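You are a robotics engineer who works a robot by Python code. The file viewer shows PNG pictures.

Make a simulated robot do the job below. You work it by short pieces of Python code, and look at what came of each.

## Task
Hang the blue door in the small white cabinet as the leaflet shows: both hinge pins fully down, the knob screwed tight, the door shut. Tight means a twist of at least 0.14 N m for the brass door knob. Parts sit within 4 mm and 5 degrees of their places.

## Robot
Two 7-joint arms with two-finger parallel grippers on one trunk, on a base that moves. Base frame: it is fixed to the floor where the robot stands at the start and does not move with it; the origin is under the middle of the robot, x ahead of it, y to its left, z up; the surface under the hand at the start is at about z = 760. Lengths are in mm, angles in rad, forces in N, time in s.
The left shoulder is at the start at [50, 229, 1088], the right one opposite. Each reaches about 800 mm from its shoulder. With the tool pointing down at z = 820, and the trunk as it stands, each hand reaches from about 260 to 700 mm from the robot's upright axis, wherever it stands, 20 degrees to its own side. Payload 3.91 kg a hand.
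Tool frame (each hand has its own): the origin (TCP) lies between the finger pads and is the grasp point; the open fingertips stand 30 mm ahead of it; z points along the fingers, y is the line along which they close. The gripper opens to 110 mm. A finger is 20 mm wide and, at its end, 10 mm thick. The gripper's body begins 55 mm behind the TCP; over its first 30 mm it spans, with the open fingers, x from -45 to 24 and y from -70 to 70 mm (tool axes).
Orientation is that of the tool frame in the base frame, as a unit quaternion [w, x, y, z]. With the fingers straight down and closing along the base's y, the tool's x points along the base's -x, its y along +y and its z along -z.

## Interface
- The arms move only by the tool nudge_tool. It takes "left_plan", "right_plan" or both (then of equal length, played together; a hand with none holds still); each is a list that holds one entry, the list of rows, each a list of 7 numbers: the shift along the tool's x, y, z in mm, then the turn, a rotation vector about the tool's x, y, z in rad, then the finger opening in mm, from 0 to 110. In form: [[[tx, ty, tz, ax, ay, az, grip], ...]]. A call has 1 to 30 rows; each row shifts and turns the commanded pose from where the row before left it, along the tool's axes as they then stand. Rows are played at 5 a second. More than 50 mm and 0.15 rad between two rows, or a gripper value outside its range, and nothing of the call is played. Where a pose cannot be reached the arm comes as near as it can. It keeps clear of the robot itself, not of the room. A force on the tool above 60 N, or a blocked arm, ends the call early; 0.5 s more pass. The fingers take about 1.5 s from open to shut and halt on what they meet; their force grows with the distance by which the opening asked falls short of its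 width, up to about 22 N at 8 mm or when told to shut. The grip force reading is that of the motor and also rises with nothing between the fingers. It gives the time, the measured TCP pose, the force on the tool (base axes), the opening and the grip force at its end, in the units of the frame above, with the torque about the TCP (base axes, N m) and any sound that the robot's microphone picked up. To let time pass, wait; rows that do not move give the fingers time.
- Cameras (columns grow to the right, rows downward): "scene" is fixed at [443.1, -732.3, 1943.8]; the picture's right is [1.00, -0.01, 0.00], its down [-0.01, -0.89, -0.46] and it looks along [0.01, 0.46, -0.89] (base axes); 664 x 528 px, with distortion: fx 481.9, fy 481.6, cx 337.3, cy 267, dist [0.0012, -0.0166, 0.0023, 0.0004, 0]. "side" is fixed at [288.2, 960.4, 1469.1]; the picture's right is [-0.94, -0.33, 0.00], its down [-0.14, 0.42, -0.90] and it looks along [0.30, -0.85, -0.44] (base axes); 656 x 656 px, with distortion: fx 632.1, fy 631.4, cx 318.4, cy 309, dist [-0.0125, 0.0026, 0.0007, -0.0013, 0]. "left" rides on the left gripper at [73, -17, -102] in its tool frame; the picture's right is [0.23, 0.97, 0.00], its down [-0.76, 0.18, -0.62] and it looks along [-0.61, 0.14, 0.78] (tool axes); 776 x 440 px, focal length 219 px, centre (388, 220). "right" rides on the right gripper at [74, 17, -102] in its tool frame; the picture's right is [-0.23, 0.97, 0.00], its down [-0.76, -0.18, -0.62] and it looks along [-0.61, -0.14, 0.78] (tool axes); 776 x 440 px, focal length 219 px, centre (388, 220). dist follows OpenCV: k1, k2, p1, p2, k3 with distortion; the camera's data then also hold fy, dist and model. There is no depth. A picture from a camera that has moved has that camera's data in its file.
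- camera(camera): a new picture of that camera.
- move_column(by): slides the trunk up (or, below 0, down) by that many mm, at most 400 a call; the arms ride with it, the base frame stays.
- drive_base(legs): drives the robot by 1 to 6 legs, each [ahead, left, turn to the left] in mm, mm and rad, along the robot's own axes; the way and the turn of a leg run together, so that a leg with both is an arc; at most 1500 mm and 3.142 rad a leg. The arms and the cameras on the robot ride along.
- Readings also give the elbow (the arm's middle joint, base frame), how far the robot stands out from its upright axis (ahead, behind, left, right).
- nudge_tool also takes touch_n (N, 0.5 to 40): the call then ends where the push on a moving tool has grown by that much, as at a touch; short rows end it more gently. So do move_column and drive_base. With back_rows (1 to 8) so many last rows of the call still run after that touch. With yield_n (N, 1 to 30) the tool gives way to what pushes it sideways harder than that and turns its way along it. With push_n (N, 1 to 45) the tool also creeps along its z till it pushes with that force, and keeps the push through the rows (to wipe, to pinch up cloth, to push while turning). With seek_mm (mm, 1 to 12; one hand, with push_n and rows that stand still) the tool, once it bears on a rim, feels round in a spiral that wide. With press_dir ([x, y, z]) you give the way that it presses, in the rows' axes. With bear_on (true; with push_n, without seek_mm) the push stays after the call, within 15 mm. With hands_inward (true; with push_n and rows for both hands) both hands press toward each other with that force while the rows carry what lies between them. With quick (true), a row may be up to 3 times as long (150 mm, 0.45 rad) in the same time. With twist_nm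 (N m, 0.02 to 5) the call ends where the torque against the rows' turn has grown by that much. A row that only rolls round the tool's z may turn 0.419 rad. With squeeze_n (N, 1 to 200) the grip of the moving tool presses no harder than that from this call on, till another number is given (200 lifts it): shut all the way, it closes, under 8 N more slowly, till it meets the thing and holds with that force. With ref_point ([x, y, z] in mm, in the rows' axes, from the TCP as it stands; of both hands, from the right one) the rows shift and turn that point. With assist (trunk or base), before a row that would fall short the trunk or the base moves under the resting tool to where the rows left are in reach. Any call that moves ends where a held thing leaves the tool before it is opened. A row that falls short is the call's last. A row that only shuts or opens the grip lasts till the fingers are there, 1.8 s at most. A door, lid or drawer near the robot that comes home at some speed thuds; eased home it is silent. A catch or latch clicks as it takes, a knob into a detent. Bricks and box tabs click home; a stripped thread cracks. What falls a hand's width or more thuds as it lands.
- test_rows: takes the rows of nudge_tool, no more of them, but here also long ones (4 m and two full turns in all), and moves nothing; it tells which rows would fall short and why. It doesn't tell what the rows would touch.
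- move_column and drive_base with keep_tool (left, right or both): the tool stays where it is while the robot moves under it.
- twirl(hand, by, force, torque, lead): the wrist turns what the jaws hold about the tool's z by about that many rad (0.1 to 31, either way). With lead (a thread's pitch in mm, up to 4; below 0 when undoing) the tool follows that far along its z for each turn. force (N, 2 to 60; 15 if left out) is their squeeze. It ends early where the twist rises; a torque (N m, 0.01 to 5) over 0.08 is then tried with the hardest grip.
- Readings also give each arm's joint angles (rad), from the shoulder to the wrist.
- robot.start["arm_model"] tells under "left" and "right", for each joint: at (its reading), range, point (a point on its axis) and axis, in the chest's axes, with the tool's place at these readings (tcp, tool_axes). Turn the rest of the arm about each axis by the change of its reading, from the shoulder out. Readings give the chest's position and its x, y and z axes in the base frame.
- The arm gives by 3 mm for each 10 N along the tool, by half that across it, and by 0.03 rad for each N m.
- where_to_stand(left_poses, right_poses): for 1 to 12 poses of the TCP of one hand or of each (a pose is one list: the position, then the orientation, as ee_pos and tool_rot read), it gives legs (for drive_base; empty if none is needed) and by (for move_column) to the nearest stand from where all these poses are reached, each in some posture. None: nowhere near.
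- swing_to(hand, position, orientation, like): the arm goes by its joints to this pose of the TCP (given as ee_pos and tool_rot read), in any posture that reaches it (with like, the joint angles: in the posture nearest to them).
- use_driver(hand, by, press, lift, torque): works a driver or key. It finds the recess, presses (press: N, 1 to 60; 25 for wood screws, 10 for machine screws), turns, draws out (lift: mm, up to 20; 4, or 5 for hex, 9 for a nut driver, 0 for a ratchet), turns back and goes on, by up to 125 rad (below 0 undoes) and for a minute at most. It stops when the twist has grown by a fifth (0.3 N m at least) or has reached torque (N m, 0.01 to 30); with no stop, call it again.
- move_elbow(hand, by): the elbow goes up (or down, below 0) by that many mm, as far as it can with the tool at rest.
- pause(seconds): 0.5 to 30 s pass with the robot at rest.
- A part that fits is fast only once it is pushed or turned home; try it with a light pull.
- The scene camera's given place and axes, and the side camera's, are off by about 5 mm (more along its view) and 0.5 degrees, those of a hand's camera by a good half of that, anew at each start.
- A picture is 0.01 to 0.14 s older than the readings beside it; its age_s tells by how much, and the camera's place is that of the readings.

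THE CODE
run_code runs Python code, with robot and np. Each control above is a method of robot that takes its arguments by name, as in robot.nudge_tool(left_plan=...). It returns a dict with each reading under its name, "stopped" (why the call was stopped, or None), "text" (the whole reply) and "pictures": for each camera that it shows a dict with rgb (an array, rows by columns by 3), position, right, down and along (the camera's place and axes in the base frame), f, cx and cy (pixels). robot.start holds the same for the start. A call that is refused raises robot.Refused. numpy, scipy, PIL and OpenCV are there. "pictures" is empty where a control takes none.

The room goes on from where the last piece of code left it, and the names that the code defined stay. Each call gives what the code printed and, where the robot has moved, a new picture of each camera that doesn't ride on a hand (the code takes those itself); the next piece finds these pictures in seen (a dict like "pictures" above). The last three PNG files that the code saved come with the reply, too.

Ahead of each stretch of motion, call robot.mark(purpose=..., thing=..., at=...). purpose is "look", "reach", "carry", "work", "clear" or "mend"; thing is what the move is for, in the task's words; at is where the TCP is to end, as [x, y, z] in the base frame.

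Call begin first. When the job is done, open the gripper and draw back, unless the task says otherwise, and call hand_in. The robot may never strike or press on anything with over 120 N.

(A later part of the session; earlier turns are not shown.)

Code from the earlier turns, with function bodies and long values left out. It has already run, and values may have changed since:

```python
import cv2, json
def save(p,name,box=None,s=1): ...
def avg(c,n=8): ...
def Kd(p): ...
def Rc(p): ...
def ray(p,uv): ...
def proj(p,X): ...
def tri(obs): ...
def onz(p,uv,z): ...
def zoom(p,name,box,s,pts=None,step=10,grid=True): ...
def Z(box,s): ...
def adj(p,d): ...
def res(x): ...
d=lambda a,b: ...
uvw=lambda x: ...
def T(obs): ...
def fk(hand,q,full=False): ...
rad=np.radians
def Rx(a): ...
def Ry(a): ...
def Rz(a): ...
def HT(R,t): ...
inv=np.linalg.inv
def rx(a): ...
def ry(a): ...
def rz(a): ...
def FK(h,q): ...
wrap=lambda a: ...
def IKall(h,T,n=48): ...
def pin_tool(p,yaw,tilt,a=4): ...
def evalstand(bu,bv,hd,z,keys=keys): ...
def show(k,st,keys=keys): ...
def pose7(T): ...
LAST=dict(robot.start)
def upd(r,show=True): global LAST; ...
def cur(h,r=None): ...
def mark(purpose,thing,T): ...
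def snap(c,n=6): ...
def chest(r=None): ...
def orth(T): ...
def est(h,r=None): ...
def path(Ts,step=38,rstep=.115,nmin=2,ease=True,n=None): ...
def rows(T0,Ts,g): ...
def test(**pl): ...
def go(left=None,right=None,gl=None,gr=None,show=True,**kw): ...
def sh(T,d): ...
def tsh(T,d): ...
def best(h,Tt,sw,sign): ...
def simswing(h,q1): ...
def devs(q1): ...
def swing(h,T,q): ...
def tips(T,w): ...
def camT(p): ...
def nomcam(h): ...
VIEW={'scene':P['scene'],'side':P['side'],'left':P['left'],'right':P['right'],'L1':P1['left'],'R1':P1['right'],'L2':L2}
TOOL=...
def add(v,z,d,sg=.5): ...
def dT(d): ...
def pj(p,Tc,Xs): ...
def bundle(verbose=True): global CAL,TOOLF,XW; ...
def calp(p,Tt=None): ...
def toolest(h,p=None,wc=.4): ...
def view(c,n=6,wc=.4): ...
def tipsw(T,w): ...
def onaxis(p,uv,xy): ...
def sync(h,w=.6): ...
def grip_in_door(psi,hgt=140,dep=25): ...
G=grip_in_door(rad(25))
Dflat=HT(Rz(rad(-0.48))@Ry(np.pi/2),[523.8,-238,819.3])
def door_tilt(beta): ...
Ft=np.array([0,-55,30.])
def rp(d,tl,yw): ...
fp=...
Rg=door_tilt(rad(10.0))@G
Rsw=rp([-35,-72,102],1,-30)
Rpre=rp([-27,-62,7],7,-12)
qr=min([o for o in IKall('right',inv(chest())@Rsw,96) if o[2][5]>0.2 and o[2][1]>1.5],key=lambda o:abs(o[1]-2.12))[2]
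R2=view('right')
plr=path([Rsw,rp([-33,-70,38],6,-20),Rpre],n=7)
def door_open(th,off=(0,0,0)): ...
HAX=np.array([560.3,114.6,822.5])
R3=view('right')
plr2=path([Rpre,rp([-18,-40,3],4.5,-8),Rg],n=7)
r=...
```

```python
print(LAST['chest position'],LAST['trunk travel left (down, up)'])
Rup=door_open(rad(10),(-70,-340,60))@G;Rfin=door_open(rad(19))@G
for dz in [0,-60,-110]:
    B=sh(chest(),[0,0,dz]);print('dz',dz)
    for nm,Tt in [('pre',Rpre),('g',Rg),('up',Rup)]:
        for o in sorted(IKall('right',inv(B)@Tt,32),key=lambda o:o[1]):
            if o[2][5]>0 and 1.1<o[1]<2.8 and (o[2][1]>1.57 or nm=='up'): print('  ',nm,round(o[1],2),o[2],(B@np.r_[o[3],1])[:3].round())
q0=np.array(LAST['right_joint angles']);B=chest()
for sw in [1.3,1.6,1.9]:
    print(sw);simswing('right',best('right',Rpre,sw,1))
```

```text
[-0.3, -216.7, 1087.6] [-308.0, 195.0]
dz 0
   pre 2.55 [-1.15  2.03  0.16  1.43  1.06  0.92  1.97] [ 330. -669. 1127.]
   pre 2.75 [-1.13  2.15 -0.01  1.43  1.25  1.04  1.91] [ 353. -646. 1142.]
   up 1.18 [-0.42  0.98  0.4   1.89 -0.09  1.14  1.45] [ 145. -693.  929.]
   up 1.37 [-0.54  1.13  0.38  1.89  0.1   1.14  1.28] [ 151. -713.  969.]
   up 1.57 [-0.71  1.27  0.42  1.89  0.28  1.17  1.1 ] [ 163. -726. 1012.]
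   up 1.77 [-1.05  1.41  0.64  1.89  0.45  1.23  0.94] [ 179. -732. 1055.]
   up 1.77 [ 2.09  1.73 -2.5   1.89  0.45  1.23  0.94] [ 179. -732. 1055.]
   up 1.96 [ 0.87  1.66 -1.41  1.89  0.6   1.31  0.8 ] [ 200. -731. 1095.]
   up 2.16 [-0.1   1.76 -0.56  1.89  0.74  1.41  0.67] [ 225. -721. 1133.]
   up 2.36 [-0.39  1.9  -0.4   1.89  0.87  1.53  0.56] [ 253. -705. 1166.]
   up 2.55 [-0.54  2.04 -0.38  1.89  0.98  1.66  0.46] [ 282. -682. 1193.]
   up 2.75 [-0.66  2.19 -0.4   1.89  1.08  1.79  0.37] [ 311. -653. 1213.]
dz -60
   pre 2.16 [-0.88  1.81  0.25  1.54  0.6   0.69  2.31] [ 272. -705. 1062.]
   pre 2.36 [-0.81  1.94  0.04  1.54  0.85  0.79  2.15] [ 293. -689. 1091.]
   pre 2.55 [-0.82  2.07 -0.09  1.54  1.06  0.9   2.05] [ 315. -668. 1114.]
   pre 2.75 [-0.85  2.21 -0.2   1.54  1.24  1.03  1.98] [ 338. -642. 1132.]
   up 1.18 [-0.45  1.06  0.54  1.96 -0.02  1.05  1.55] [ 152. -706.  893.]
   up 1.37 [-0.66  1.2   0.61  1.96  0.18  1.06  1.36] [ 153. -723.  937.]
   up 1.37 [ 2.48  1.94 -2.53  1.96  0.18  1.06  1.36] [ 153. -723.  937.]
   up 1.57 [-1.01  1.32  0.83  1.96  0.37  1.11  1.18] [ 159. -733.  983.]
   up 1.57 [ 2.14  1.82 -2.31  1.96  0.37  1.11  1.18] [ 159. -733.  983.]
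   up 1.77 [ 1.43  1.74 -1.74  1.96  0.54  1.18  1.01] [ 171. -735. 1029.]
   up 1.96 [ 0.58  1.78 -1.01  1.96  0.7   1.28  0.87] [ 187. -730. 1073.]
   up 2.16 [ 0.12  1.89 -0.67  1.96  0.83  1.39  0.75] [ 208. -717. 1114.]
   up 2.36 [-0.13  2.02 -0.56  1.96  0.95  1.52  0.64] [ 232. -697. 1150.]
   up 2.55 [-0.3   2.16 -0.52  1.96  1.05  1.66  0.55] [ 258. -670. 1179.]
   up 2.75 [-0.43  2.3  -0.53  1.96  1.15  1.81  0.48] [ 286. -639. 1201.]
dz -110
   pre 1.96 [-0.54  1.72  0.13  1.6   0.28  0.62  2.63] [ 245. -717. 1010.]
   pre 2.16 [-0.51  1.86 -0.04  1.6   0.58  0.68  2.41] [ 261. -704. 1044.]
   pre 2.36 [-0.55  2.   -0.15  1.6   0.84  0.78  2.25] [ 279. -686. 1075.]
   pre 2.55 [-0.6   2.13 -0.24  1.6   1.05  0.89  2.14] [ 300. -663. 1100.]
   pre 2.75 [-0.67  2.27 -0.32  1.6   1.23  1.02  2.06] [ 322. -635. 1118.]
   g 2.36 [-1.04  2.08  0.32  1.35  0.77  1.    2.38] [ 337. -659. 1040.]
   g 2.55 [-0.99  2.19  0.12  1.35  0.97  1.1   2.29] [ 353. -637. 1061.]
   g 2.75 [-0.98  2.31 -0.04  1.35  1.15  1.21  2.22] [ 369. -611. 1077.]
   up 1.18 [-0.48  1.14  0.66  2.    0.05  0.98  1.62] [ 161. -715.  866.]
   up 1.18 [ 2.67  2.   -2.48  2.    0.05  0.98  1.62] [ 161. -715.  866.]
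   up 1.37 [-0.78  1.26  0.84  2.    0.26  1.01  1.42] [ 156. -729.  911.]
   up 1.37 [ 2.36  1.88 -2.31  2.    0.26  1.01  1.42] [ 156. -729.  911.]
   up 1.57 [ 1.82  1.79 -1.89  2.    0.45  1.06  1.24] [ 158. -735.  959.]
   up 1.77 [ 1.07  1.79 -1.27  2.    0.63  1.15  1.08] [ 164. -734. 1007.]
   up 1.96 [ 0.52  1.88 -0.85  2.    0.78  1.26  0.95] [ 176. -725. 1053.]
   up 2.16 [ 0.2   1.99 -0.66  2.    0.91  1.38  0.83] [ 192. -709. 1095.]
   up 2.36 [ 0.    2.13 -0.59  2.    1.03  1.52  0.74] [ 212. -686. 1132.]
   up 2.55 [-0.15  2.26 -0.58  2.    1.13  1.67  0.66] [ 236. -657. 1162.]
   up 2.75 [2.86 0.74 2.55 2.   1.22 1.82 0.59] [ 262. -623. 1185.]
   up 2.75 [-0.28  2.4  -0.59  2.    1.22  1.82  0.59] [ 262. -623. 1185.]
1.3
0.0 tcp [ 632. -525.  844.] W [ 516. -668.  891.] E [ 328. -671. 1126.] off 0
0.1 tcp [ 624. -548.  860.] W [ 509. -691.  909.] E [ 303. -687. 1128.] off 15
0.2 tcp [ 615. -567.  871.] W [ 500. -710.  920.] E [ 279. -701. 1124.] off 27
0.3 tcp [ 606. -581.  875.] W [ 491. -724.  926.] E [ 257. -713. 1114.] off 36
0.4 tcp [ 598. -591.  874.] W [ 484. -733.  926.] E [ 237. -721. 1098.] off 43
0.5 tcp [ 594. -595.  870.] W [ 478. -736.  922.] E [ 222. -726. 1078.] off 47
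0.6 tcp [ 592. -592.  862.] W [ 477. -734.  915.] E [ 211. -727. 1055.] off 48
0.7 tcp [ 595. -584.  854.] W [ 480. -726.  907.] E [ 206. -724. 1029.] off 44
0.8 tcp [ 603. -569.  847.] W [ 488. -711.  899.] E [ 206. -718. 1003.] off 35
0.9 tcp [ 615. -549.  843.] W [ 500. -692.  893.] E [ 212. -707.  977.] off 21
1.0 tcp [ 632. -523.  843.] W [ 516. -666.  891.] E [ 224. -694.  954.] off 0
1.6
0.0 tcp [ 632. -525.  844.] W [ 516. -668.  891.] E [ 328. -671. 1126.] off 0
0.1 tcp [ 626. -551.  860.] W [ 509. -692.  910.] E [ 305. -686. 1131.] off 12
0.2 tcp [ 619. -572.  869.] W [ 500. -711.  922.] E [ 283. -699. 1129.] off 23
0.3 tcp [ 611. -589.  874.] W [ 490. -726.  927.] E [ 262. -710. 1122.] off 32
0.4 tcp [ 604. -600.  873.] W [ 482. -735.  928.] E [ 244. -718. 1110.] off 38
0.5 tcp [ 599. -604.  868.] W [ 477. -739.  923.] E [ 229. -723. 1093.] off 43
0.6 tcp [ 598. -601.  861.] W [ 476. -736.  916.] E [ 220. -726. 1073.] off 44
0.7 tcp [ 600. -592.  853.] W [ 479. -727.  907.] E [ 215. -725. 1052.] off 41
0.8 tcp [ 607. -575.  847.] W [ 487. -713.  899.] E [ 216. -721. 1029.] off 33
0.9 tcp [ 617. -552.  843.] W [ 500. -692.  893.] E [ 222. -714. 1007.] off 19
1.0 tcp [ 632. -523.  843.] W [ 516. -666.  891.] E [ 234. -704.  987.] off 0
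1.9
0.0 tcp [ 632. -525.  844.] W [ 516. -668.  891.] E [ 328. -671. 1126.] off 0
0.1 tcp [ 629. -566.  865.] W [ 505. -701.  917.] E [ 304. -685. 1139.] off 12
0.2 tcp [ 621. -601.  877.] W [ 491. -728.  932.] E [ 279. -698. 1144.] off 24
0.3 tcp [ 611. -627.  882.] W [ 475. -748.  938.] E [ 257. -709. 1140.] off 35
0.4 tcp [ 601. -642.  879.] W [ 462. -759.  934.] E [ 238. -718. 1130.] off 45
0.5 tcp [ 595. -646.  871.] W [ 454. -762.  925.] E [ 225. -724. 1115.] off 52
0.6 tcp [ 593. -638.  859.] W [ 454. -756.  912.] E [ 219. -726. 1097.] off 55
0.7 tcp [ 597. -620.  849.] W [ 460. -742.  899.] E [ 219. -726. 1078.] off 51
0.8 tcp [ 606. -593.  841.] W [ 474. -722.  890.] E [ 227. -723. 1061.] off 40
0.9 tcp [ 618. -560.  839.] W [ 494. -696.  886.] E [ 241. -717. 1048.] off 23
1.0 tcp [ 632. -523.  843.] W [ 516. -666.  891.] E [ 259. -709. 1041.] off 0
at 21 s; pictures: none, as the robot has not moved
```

```python
Rpre2=rp([-30,-68,26],7,-15)
for sw in [1.35,1.5,1.65]:
    q1=best('right',Rpre2,sw,1);print(q1)
    for s in np.linspace(0,1,9):
        t=chest()@FK('right',q0+(q1-q0)*s)[0];p=(fp@t.T)[:,:3];Wr=t[:3,3]-190*t[:3,2]
        print('  low',p[:,2].min().round(1),'vmax',p[:,1].max().round(),'W',Wr.round(),'dnb',np.hypot(max(Wr[1]+692,0),Wr[2]-822).round())
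```

```text
[-0.03  1.24 -0.2   1.51 -0.43  0.61  2.93]
  low 772.5 vmax -512.0 W [ 516. -668.  891.] dnb 73.0
  low 788.6 vmax -536.0 W [ 508. -691.  911.] dnb 89.0
  low 797.4 vmax -555.0 W [ 498. -708.  923.] dnb 101.0
  low 800.0 vmax -568.0 W [ 488. -718.  927.] dnb 105.0
  low 798.0 vmax -573.0 W [ 482. -722.  927.] dnb 105.0
  low 793.6 vmax -570.0 W [ 480. -719.  922.] dnb 100.0
  low 789.1 vmax -560.0 W [ 483. -708.  916.] dnb 94.0
  low 787.3 vmax -541.0 W [ 491. -690.  911.] dnb 89.0
  low 790.8 vmax -516.0 W [ 505. -665.  909.] dnb 91.0
[-0.03  1.24 -0.2   1.51 -0.43  0.61  2.93]
  low 772.5 vmax -512.0 W [ 516. -668.  891.] dnb 73.0
  low 788.6 vmax -536.0 W [ 508. -691.  911.] dnb 89.0
  low 797.4 vmax -555.0 W [ 498. -708.  923.] dnb 101.0
  low 800.0 vmax -568.0 W [ 488. -718.  927.] dnb 105.0
  low 798.0 vmax -573.0 W [ 482. -722.  927.] dnb 105.0
  low 793.6 vmax -570.0 W [ 480. -719.  922.] dnb 100.0
  low 789.1 vmax -560.0 W [ 483. -708.  916.] dnb 94.0
  low 787.3 vmax -541.0 W [ 491. -690.  911.] dnb 89.0
  low 790.8 vmax -516.0 W [ 505. -665.  909.] dnb 91.0
[ 0.06  1.33 -0.38  1.51 -0.2   0.58  2.78]
  low 772.5 vmax -512.0 W [ 516. -668.  891.] dnb 73.0
  low 788.6 vmax -540.0 W [ 508. -691.  912.] dnb 90.0
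  low 797.7 vmax -561.0 W [ 497. -709.  924.] dnb 102.0
  low 800.7 vmax -575.0 W [ 488. -720.  929.] dnb 107.0
  low 798.9 vmax -581.0 W [ 481. -724.  928.] dnb 106.0
  low 794.5 vmax -578.0 W [ 478. -721.  923.] dnb 101.0
  low 789.9 vmax -566.0 W [ 482. -710.  917.] dnb 95.0
  low 787.8 vmax -545.0 W [ 491. -691.  911.] dnb 89.0
  low 790.8 vmax -516.0 W [ 505. -665.  909.] dnb 91.0
at 21 s; pictures: none, as the robot has not moved
```

```python
Rpre2=rp([-29,-68,24],7,-11)
q1=best('right',Rpre2,1.7,1);print(q1)
mark('mend','blue door',Rpre2)
r=swing('right',Rpre2,q1)
plr2=path([Rpre2,rp([-26,-58,7],7,-10),rp([-18,-40,3],4.5,-7),Rg],n=9)
for t in plr2:
    p=(fp@t.T)[:,:3];Wr=t[:3,3]-190*t[:3,2];under=p[p[:,1]>-503]
    print('low',p[:,2].min().round(1),'under',under[:,2].max().round(1) if len(under) else None,'dnb',np.hypot(max(Wr[1]+692,0),Wr[2]-822).round())
r=test(right=plr2+[sh(Rg,[0,-20,60]),Rup,door_open(rad(19),(-40,-20,0))@G,Rfin])
```

```text
[ 0.3   1.36 -0.65  1.44 -0.13  0.68  2.72]
stopped: None t 24.2
left uvw [ 481.5   168.51 1136.8 ] z [ 0.88 -0.32 -0.34] F [-0.1  -0.02 -0.6 ] M [-0.01 -0.01 -0.03] w 11.1 22.1 
   q [ 1.64  1.41 -1.26  2.03  1.62 -0.69  0.14] E [  54.  334. 1098.]
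right uvw [ 629.62 -529.04  860.9 ] z [ 0.59  0.77 -0.25] F [ 0.18  0.14 -0.3 ] M [ 0.02 -0.04  0.  ] w 110.4 0.1 
   q [ 0.29  1.35 -0.64  1.44 -0.14  0.68  2.73] E [ 238. -711. 1017.]
err [ 0.   -0.46  0.85]
low 783.8 under None dnb 83.0
low 775.4 under None dnb 76.0
low 770.3 under 779.9 dnb 72.0
low 768.4 under 780.5 dnb 68.0
low 767.2 under 779.0 dnb 66.0
low 766.1 under 781.6 dnb 65.0
low 765.5 under 782.2 dnb 65.0
low 765.3 under 783.2 dnb 66.0
low 765.3 under 784.5 dnb 67.0
every row is in reach
at 24 s; pictures: scene, side
```

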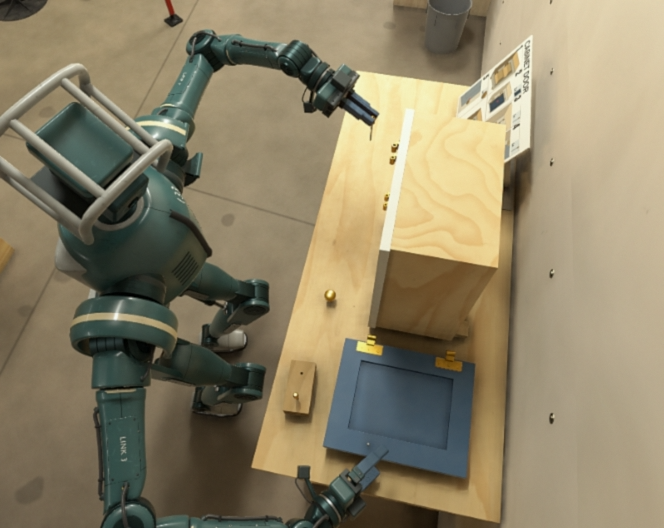

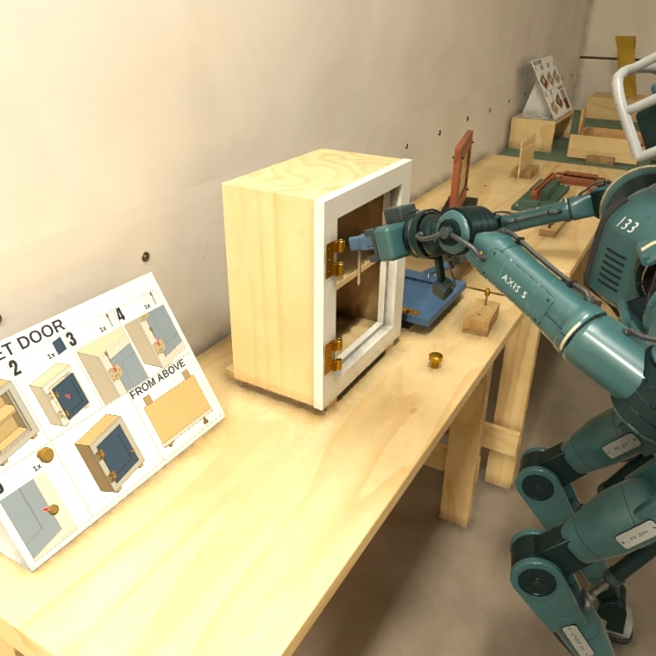

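```python
mark('reach','blue door',Rg)
r=go(right=plr2,touch_n=5)
R4=view('right')
zoom(R4,'b.png',(0,0,776,440),2,pts=list(XW.values()),step=50)
```

```text
stopped: None t 27.7
left uvw [ 481.5   168.51 1136.6 ] z [ 0.88 -0.32 -0.34] F [-0.3   0.45 -0.2 ] M [0.02 0.01 0.02] w 11.1 22.2 
   q [ 1.64  1.41 -1.26  2.03  1.62 -0.69  0.14] E [  54.  334. 1098.]
right uvw [ 661.83 -472.38  834.8 ] z [ 0.43  0.89 -0.16] F [-0.86 -0.28 -0.1 ] M [ 0.01 -0.01 -0.04] w 110.4 0.0 
   q [ 0.58  1.06 -0.77  1.13 -0.34  0.96  2.83] E [ 291. -663.  960.]
right joints allow a turn about the tool's z of: [0.349, -6.109]
right meas-cmd [ 0.23 -1.62  0.51] [-0.11  0.13 -0.14]
at 28 s; pictures: scene, side, b.png
```

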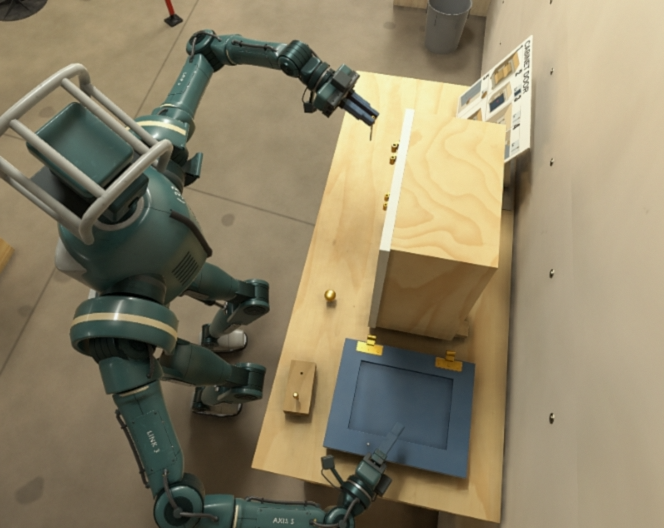

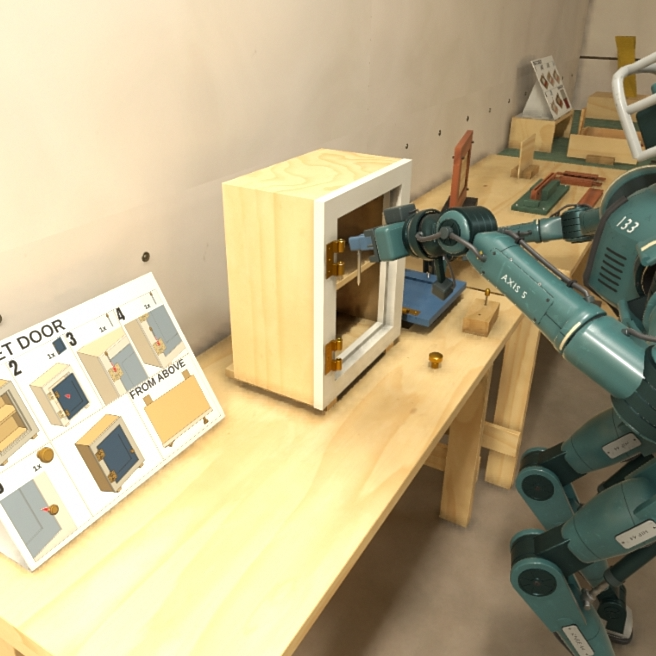

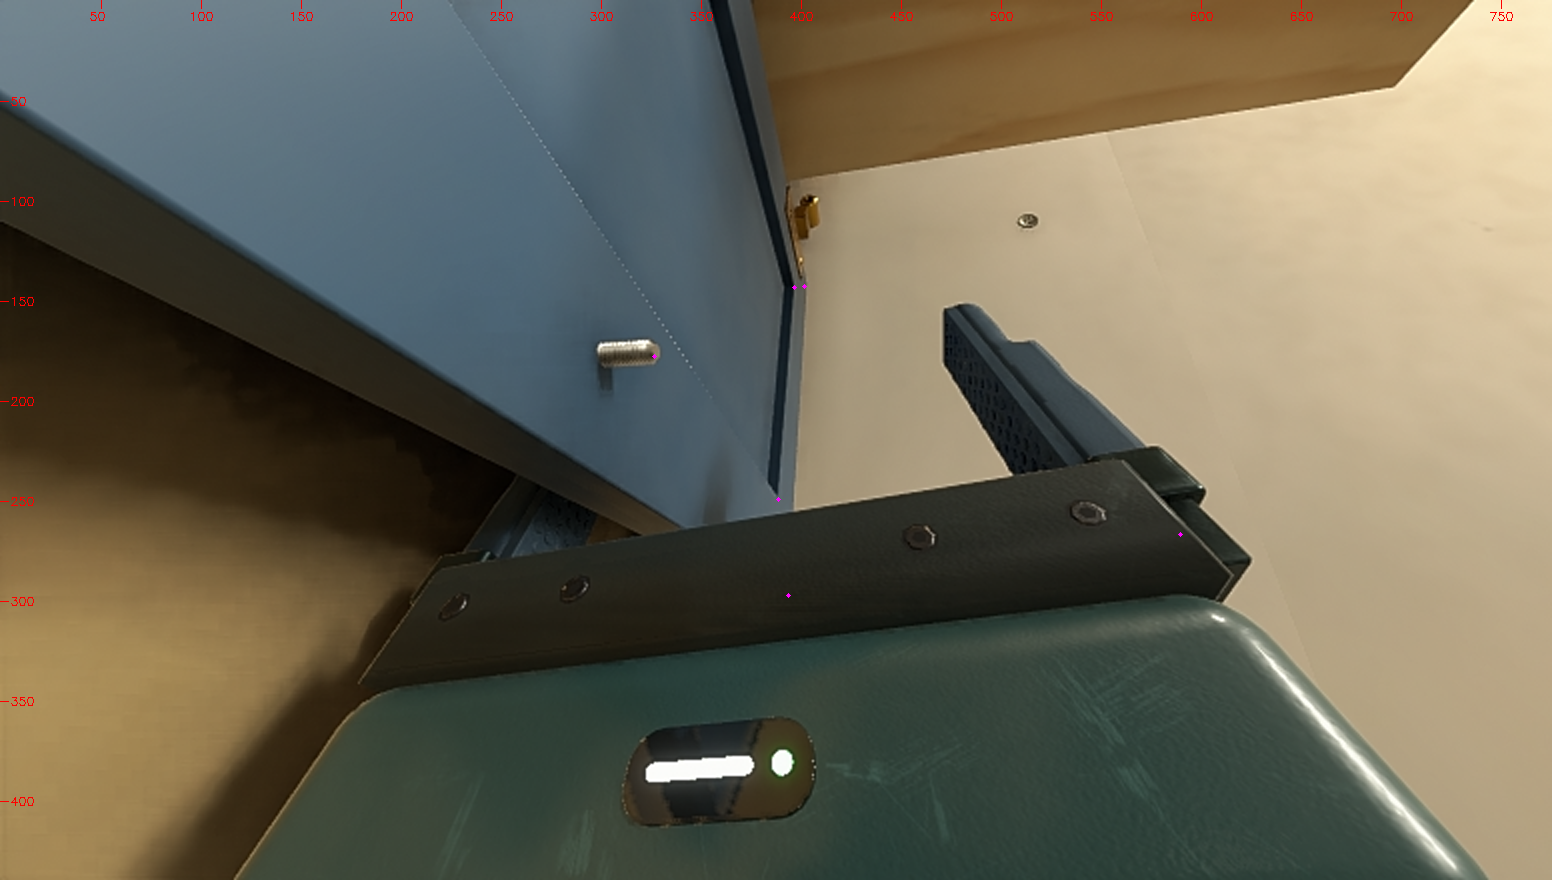

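```python
VIEW['R4']=R4['raw'];TOOL['R4']=toolest('right',R4['raw'],.15)
add('R4',Z((0,0),2),dict(pTR=(778,496),pTL=(793,286),DTL=(805,284),stud=(655,352)),.5)
def ft(h,n=12):
    Fs=[]
    for i in range(n):
        r=robot.camera(camera=h)
        if h+'_ft_force' not in r: return None
        Fs.append(np.r_[uvw(r[h+'_ft_force']),uvw(r[h+'_moment'])])
    return np.mean(Fs,0)
r=go(right=[Rg],gr=0)
print(ft('right'))
R5=view('right')
zoom(R5,'b.png',(0,0,776,440),2,step=50)
```

```text
stopped: None t 29.2
left uvw [ 481.18  167.62 1136.3 ] z [ 0.88 -0.32 -0.34] F [-0.11 -0.43  0.2 ] M [ 0.   -0.01 -0.01] w 11.1 22.4 
   q [ 1.64  1.41 -1.26  2.03  1.62 -0.69  0.14] E [  54.  334. 1098.]
right uvw [ 662.11 -472.73  834.5 ] z [ 0.43  0.89 -0.15] F [ 0.52 -2.45  0.3 ] M [ 0.13 -0.01  0.  ] w 18.9 22.2 
   q [ 0.57  1.05 -0.77  1.12 -0.33  0.96  2.82] E [ 295. -661.  958.]
right joints allow a turn about the tool's z of: [0.349, -6.109]
right meas-cmd [ 0.51 -1.86  0.04] [ 0.37  0.07 -0.14]
None
at 29 s; pictures: scene, side, b.png
```

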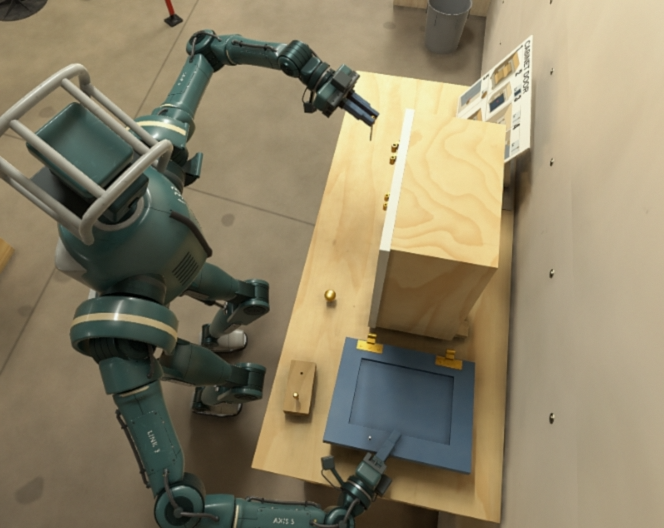

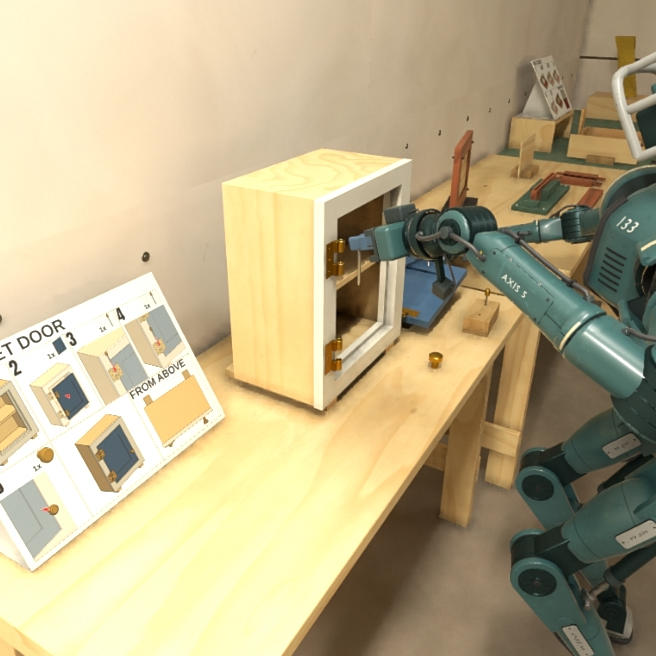

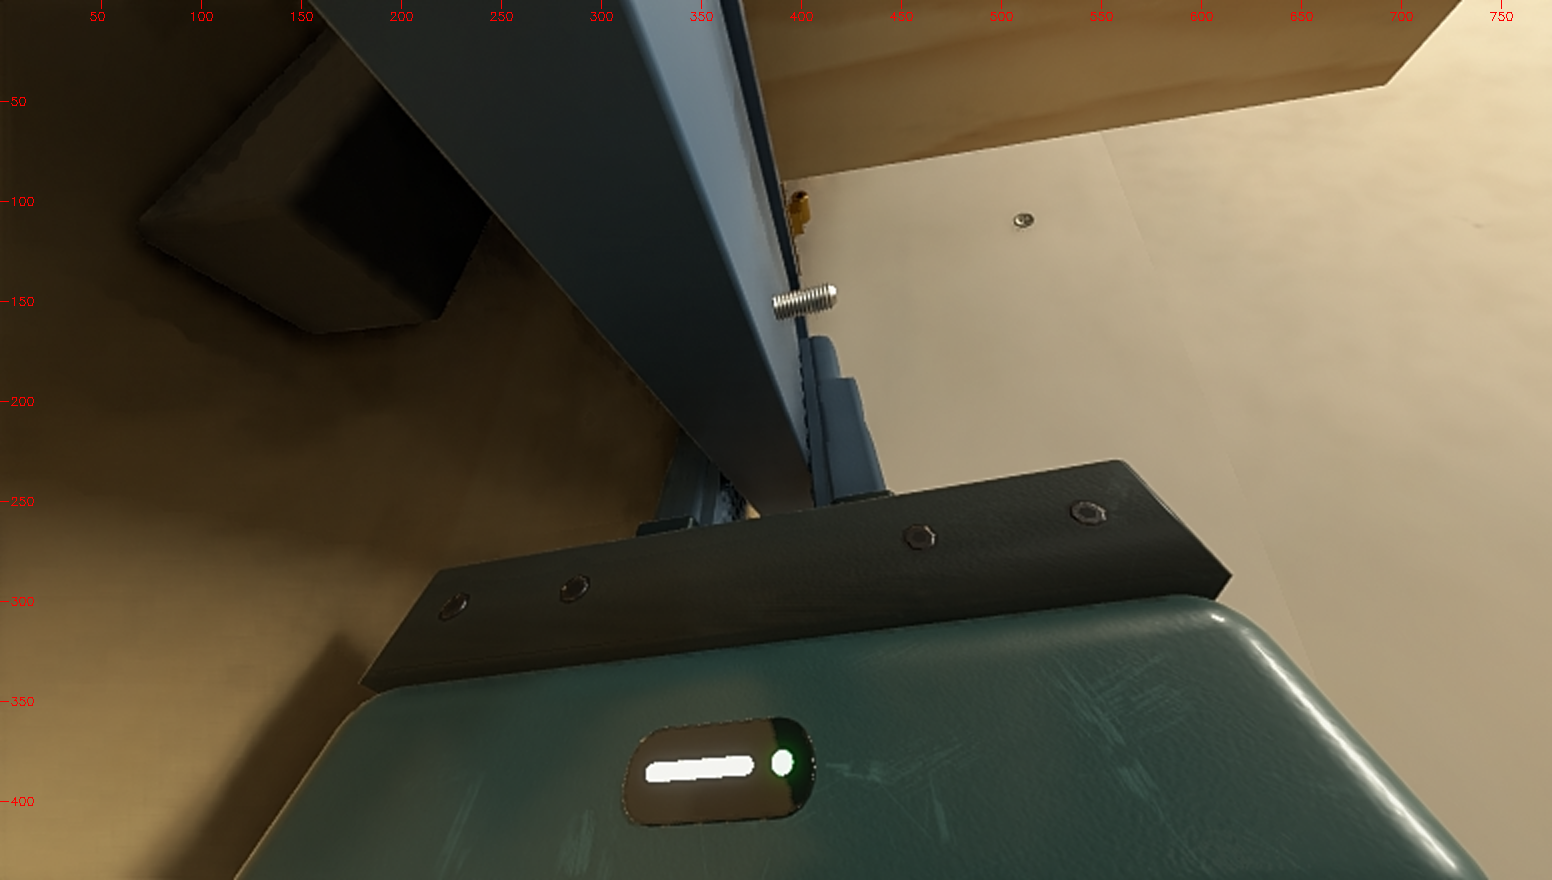

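```python
def rotabout(T,R,p=None):
    p=T[:3,3] if p is None else np.array(p);return HT(R,p-R@p)@T
R1_=sh(rotabout(Rg,Ry(-rad(10))),[-12,-14,50])
mark('carry','blue door',Rfin)
pl=path([Rg,sh(Rg,[0,-4,18]),R1_],n=6)+[R1_,R1_]
r=go(right=pl)
R6=view('right')
zoom(R6,'b.png',(0,0,776,440),2,step=50)
```

```text
stopped: None t 31.8
left uvw [ 481.53  167.9  1136.1 ] z [ 0.88 -0.32 -0.34] F [ 0.54 -0.6  -0.7 ] M [ 0.03  0.02 -0.01] w 11.1 22.0 
   q [ 1.64  1.41 -1.26  2.03  1.62 -0.69  0.14] E [  54.  334. 1098.]
right uvw [ 650.54 -486.72  883.6 ] z [ 0.45  0.89 -0.08] F [ 0.71  0.05 -7.3 ] M [-0.72  0.17 -0.02] w 18.9 22.3 
   q [ 0.49  1.15 -0.67  1.25 -0.24  0.95  2.68] E [ 276. -681.  974.]
right joints allow a turn about the tool's z of: [0.349, -6.109]
right meas-cmd [ 0.72 -1.78 -0.88] [0.1  0.03 0.15]
at 32 s; pictures: scene, side, b.png
```

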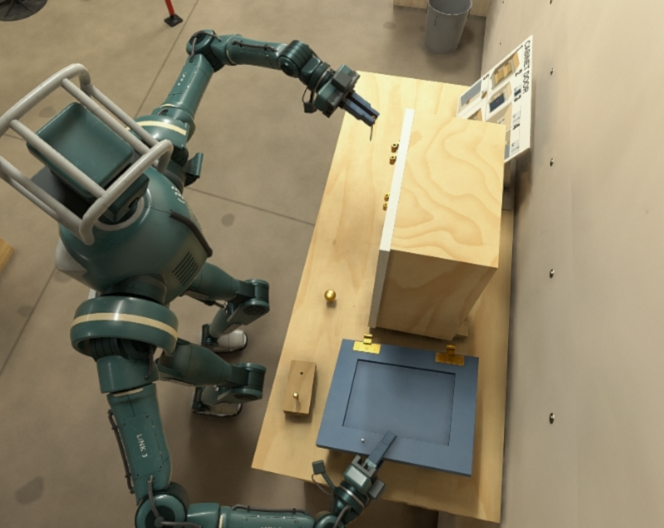

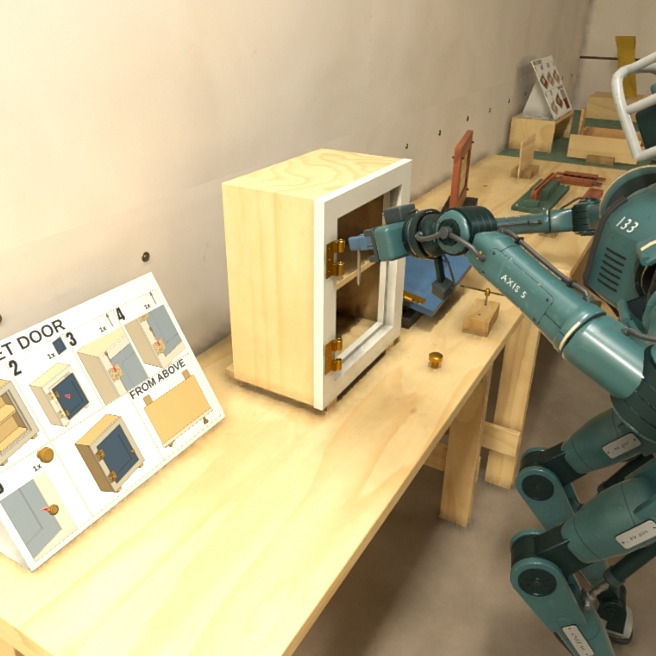

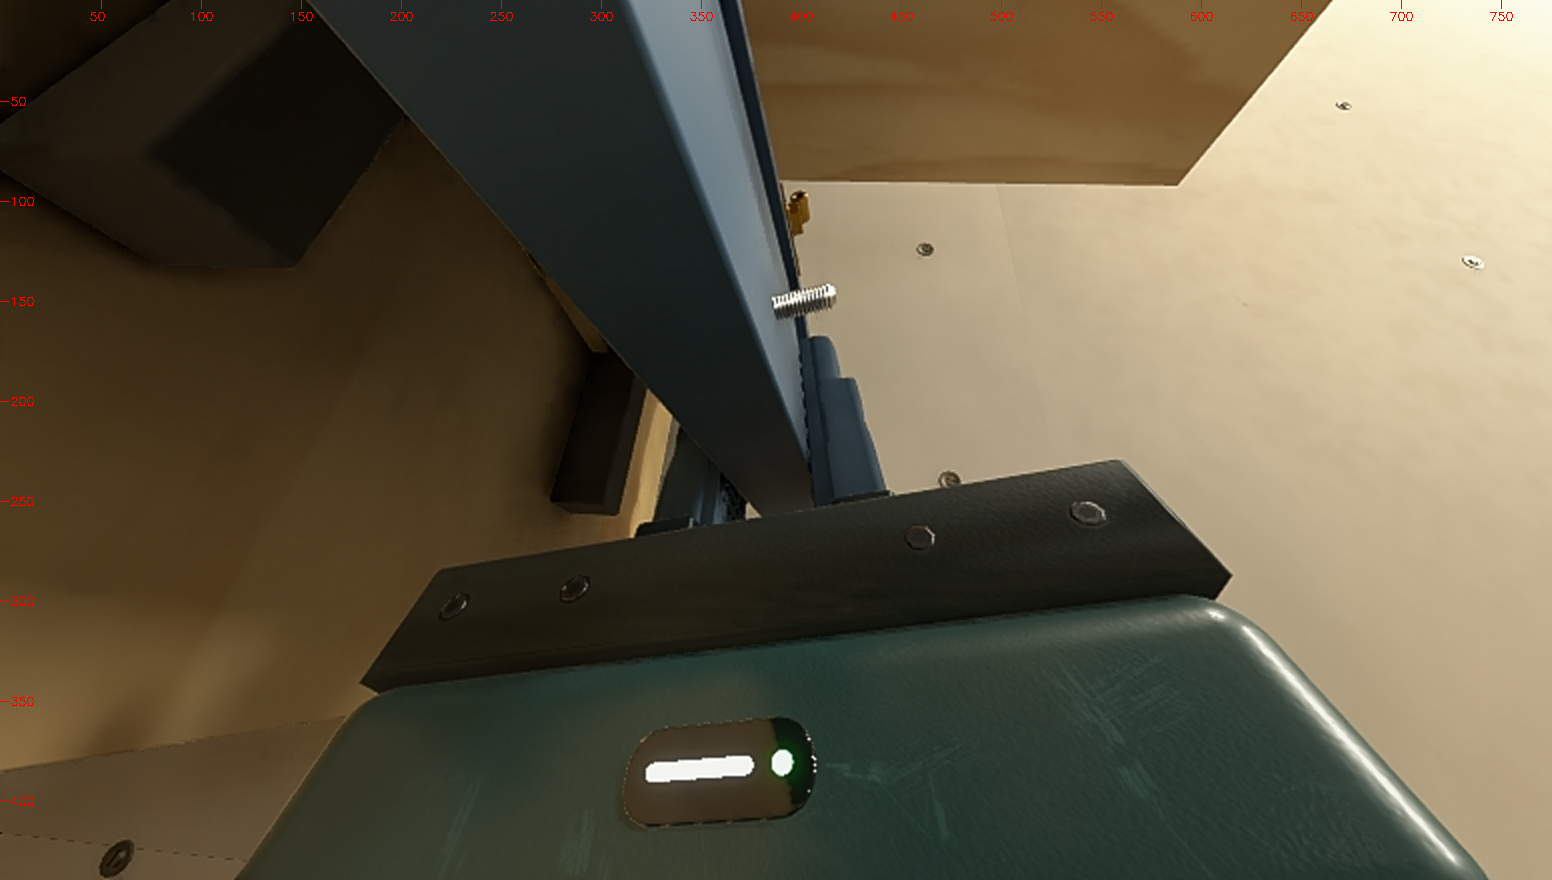

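```python
DC=np.array([[x,y,z,1] for x in (11.3,29.3) for y in (-8.7,-261.7) for z in (0,313)]+[[0,7,62,1],[0,7,251,1]])
def dpose(phi,beta,o,th=0):
    return HT(Rz(-rad(th))@Ry(-rad(phi))@Rx(-rad(beta))@Ry(np.pi/2),o)
print((R1_@inv(G))[:3,3])
def slip(pa,pb,box=(380,88,425,165)):
    a=cv2.cvtColor(pa['rgb'],cv2.COLOR_RGB2GRAY).astype(np.float32);b=cv2.cvtColor(pb['rgb'],cv2.COLOR_RGB2GRAY).astype(np.float32)
    up=lambda im:cv2.resize(im,None,fx=5,fy=5,interpolation=cv2.INTER_CUBIC)
    t=up(a[141:160,384:412]);s=up(b[126:175,374:422]);m=cv2.matchTemplate(s,t,cv2.TM_CCOEFF_NORMED);_,v,_,l=cv2.minMaxLoc(m)
    return l[0]/5-10,l[1]/5-15,round(v,2)
D2=dpose(55,4,[540,-258,812]);R2_=D2@G
pl=path([R1_,R2_],rstep=.085)
for t in pl[::2]:
    p=(DC@(t@inv(G)).T)[:,:3];print(p.min(0),p.max(0),t[:3,3])
r=test(right=pl)
if 'every row' in r['text']:
    r=go(right=pl)
    R7=view('right');print(slip(R5,R6),slip(R5,R7))
    zoom(R7,'b.png',(0,0,776,440),2,step=50)
```

```text
[ 517.6  -247.38  839.83]
[ 508.98 -512.83  811.49] [ 829.4  -241.41  933.89] [ 648.9  -485.52  886.16]
[ 508.04 -513.36  805.32] [ 822.26 -243.33  961.75] [ 644.44 -487.27  892.85]
[ 510.03 -516.    799.62] [ 809.33 -244.53  993.04] [ 639.21 -489.32  900.72]
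[ 515.2  -518.17  795.91] [ 791.71 -246.2  1022.15] [ 633.97 -491.38  908.6 ]
[ 523.29 -519.86  794.46] [ 769.68 -248.34 1048.58] [ 628.73 -493.43  916.47]
[ 532.23 -520.93  795.2 ] [ 747.81 -250.52 1068.58] [ 624.28 -495.18  923.16]
every row is in reach
stopped: None t 34.6
left uvw [ 481.35  167.76 1136.2 ] z [ 0.88 -0.32 -0.34] F [ 0.29  0.57 -0.3 ] M [-0.02 -0.01  0.01] w 11.1 21.6 
   q [ 1.64  1.41 -1.26  2.03  1.62 -0.69  0.14] E [  54.  334. 1098.]
right uvw [ 622.46 -494.57  925.8 ] z [0.3  0.9  0.31] F [-0.14  0.18 -6.9 ] M [-0.64  0.06 -0.04] w 18.9 22.7 
   q [ 0.36  0.99 -0.38  1.14 -0.12  1.3   1.93] E [ 270. -659.  933.]
right joints allow a turn about the tool's z of: [1.222, -5.411]
right meas-cmd [-1.11  0.32  1.22] [ 0.05  0.2  -0.21]
(0.0, 0.1999999999999993, 0.92) (2.0, 13.399999999999999, 0.64)
at 35 s; pictures: scene, side, b.png
```

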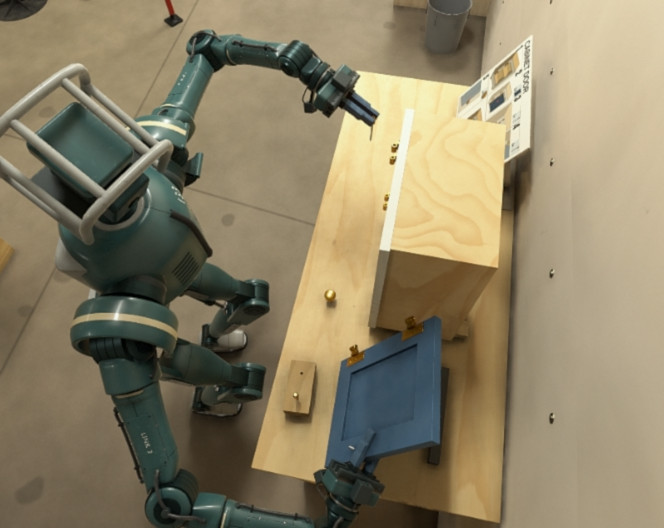

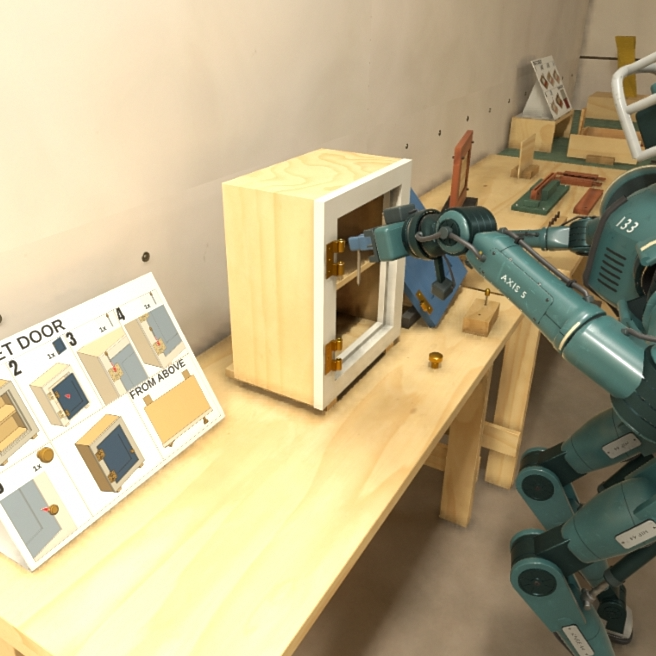

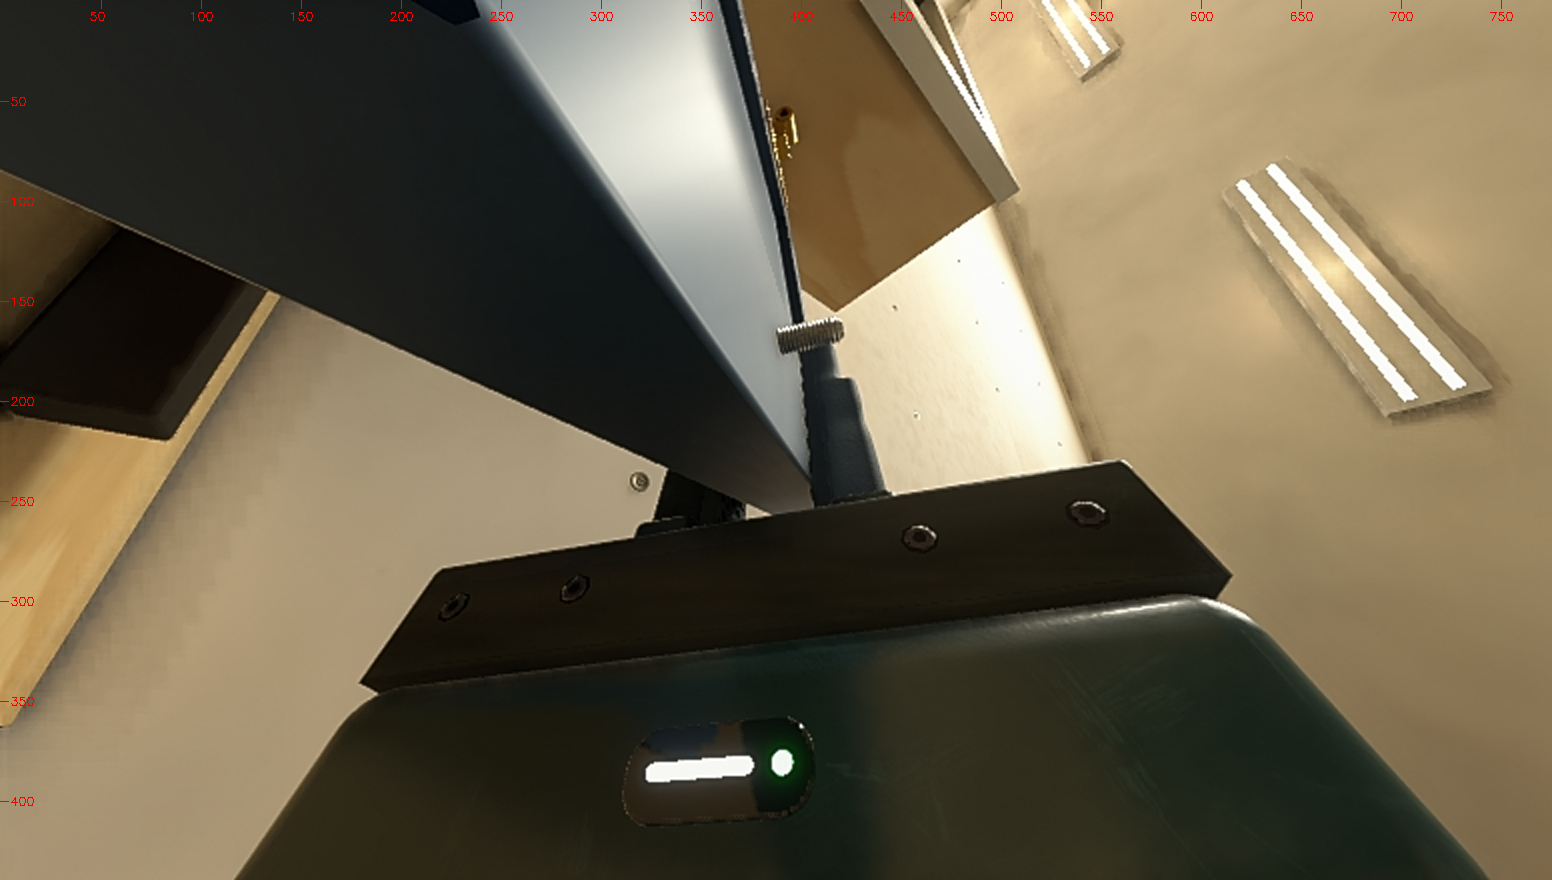

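```python
bundle(False)
for n in ['DBL','DBLb','DBR','DTL','DTR','DK','stud','pBL','pBR','pTL','pTR']: print(n,XW[n],(inv(Dflat)@np.r_[XW[n],1])[:3])
S7=view('scene');D7=view('side')
Dn=R7['T']@inv(G)
zoom(S7,'a.png',(300,295,470,500),6,pts=(DC@Dn.T)[:,:3])
zoom(D7,'b.png',(390,175,500,345),7,pts=(DC@Dn.T)[:,:3])
zoom(R7,'c.png',(350,40,450,200),8)
```

```text
DBL [ 523.76 -246.31  808.12] [11.18 -8.31  0.03]
DBLb [ 523.68 -246.54  790.53] [28.77 -8.54 -0.05]
DBR [ 521.79 -499.22  807.88] [  11.42 -261.23    0.18]
DTL [ 837.1  -248.69  807.49] [ 11.81  -8.06 313.37]
DTR [ 834.04 -502.02  808.89] [  10.41 -261.41  312.44]
DK [ 576.34 -237.94  819.43] [-0.13  0.5  52.54]
stud [ 617.97 -477.66  820.67] [  -1.37 -238.86   96.17]
pBL [ 569.65 -293.35  808.68] [ 10.62 -54.96  46.31]
pBR [ 568.84 -452.77  808.33] [  10.97 -214.38   46.83]
pTL [ 788.93 -296.41  808.46] [ 10.84 -56.19 265.61]
pTR [ 787.31 -454.64  808.69] [  10.61 -214.43  265.32]
at 35 s; pictures: a.png, b.png, c.png
```

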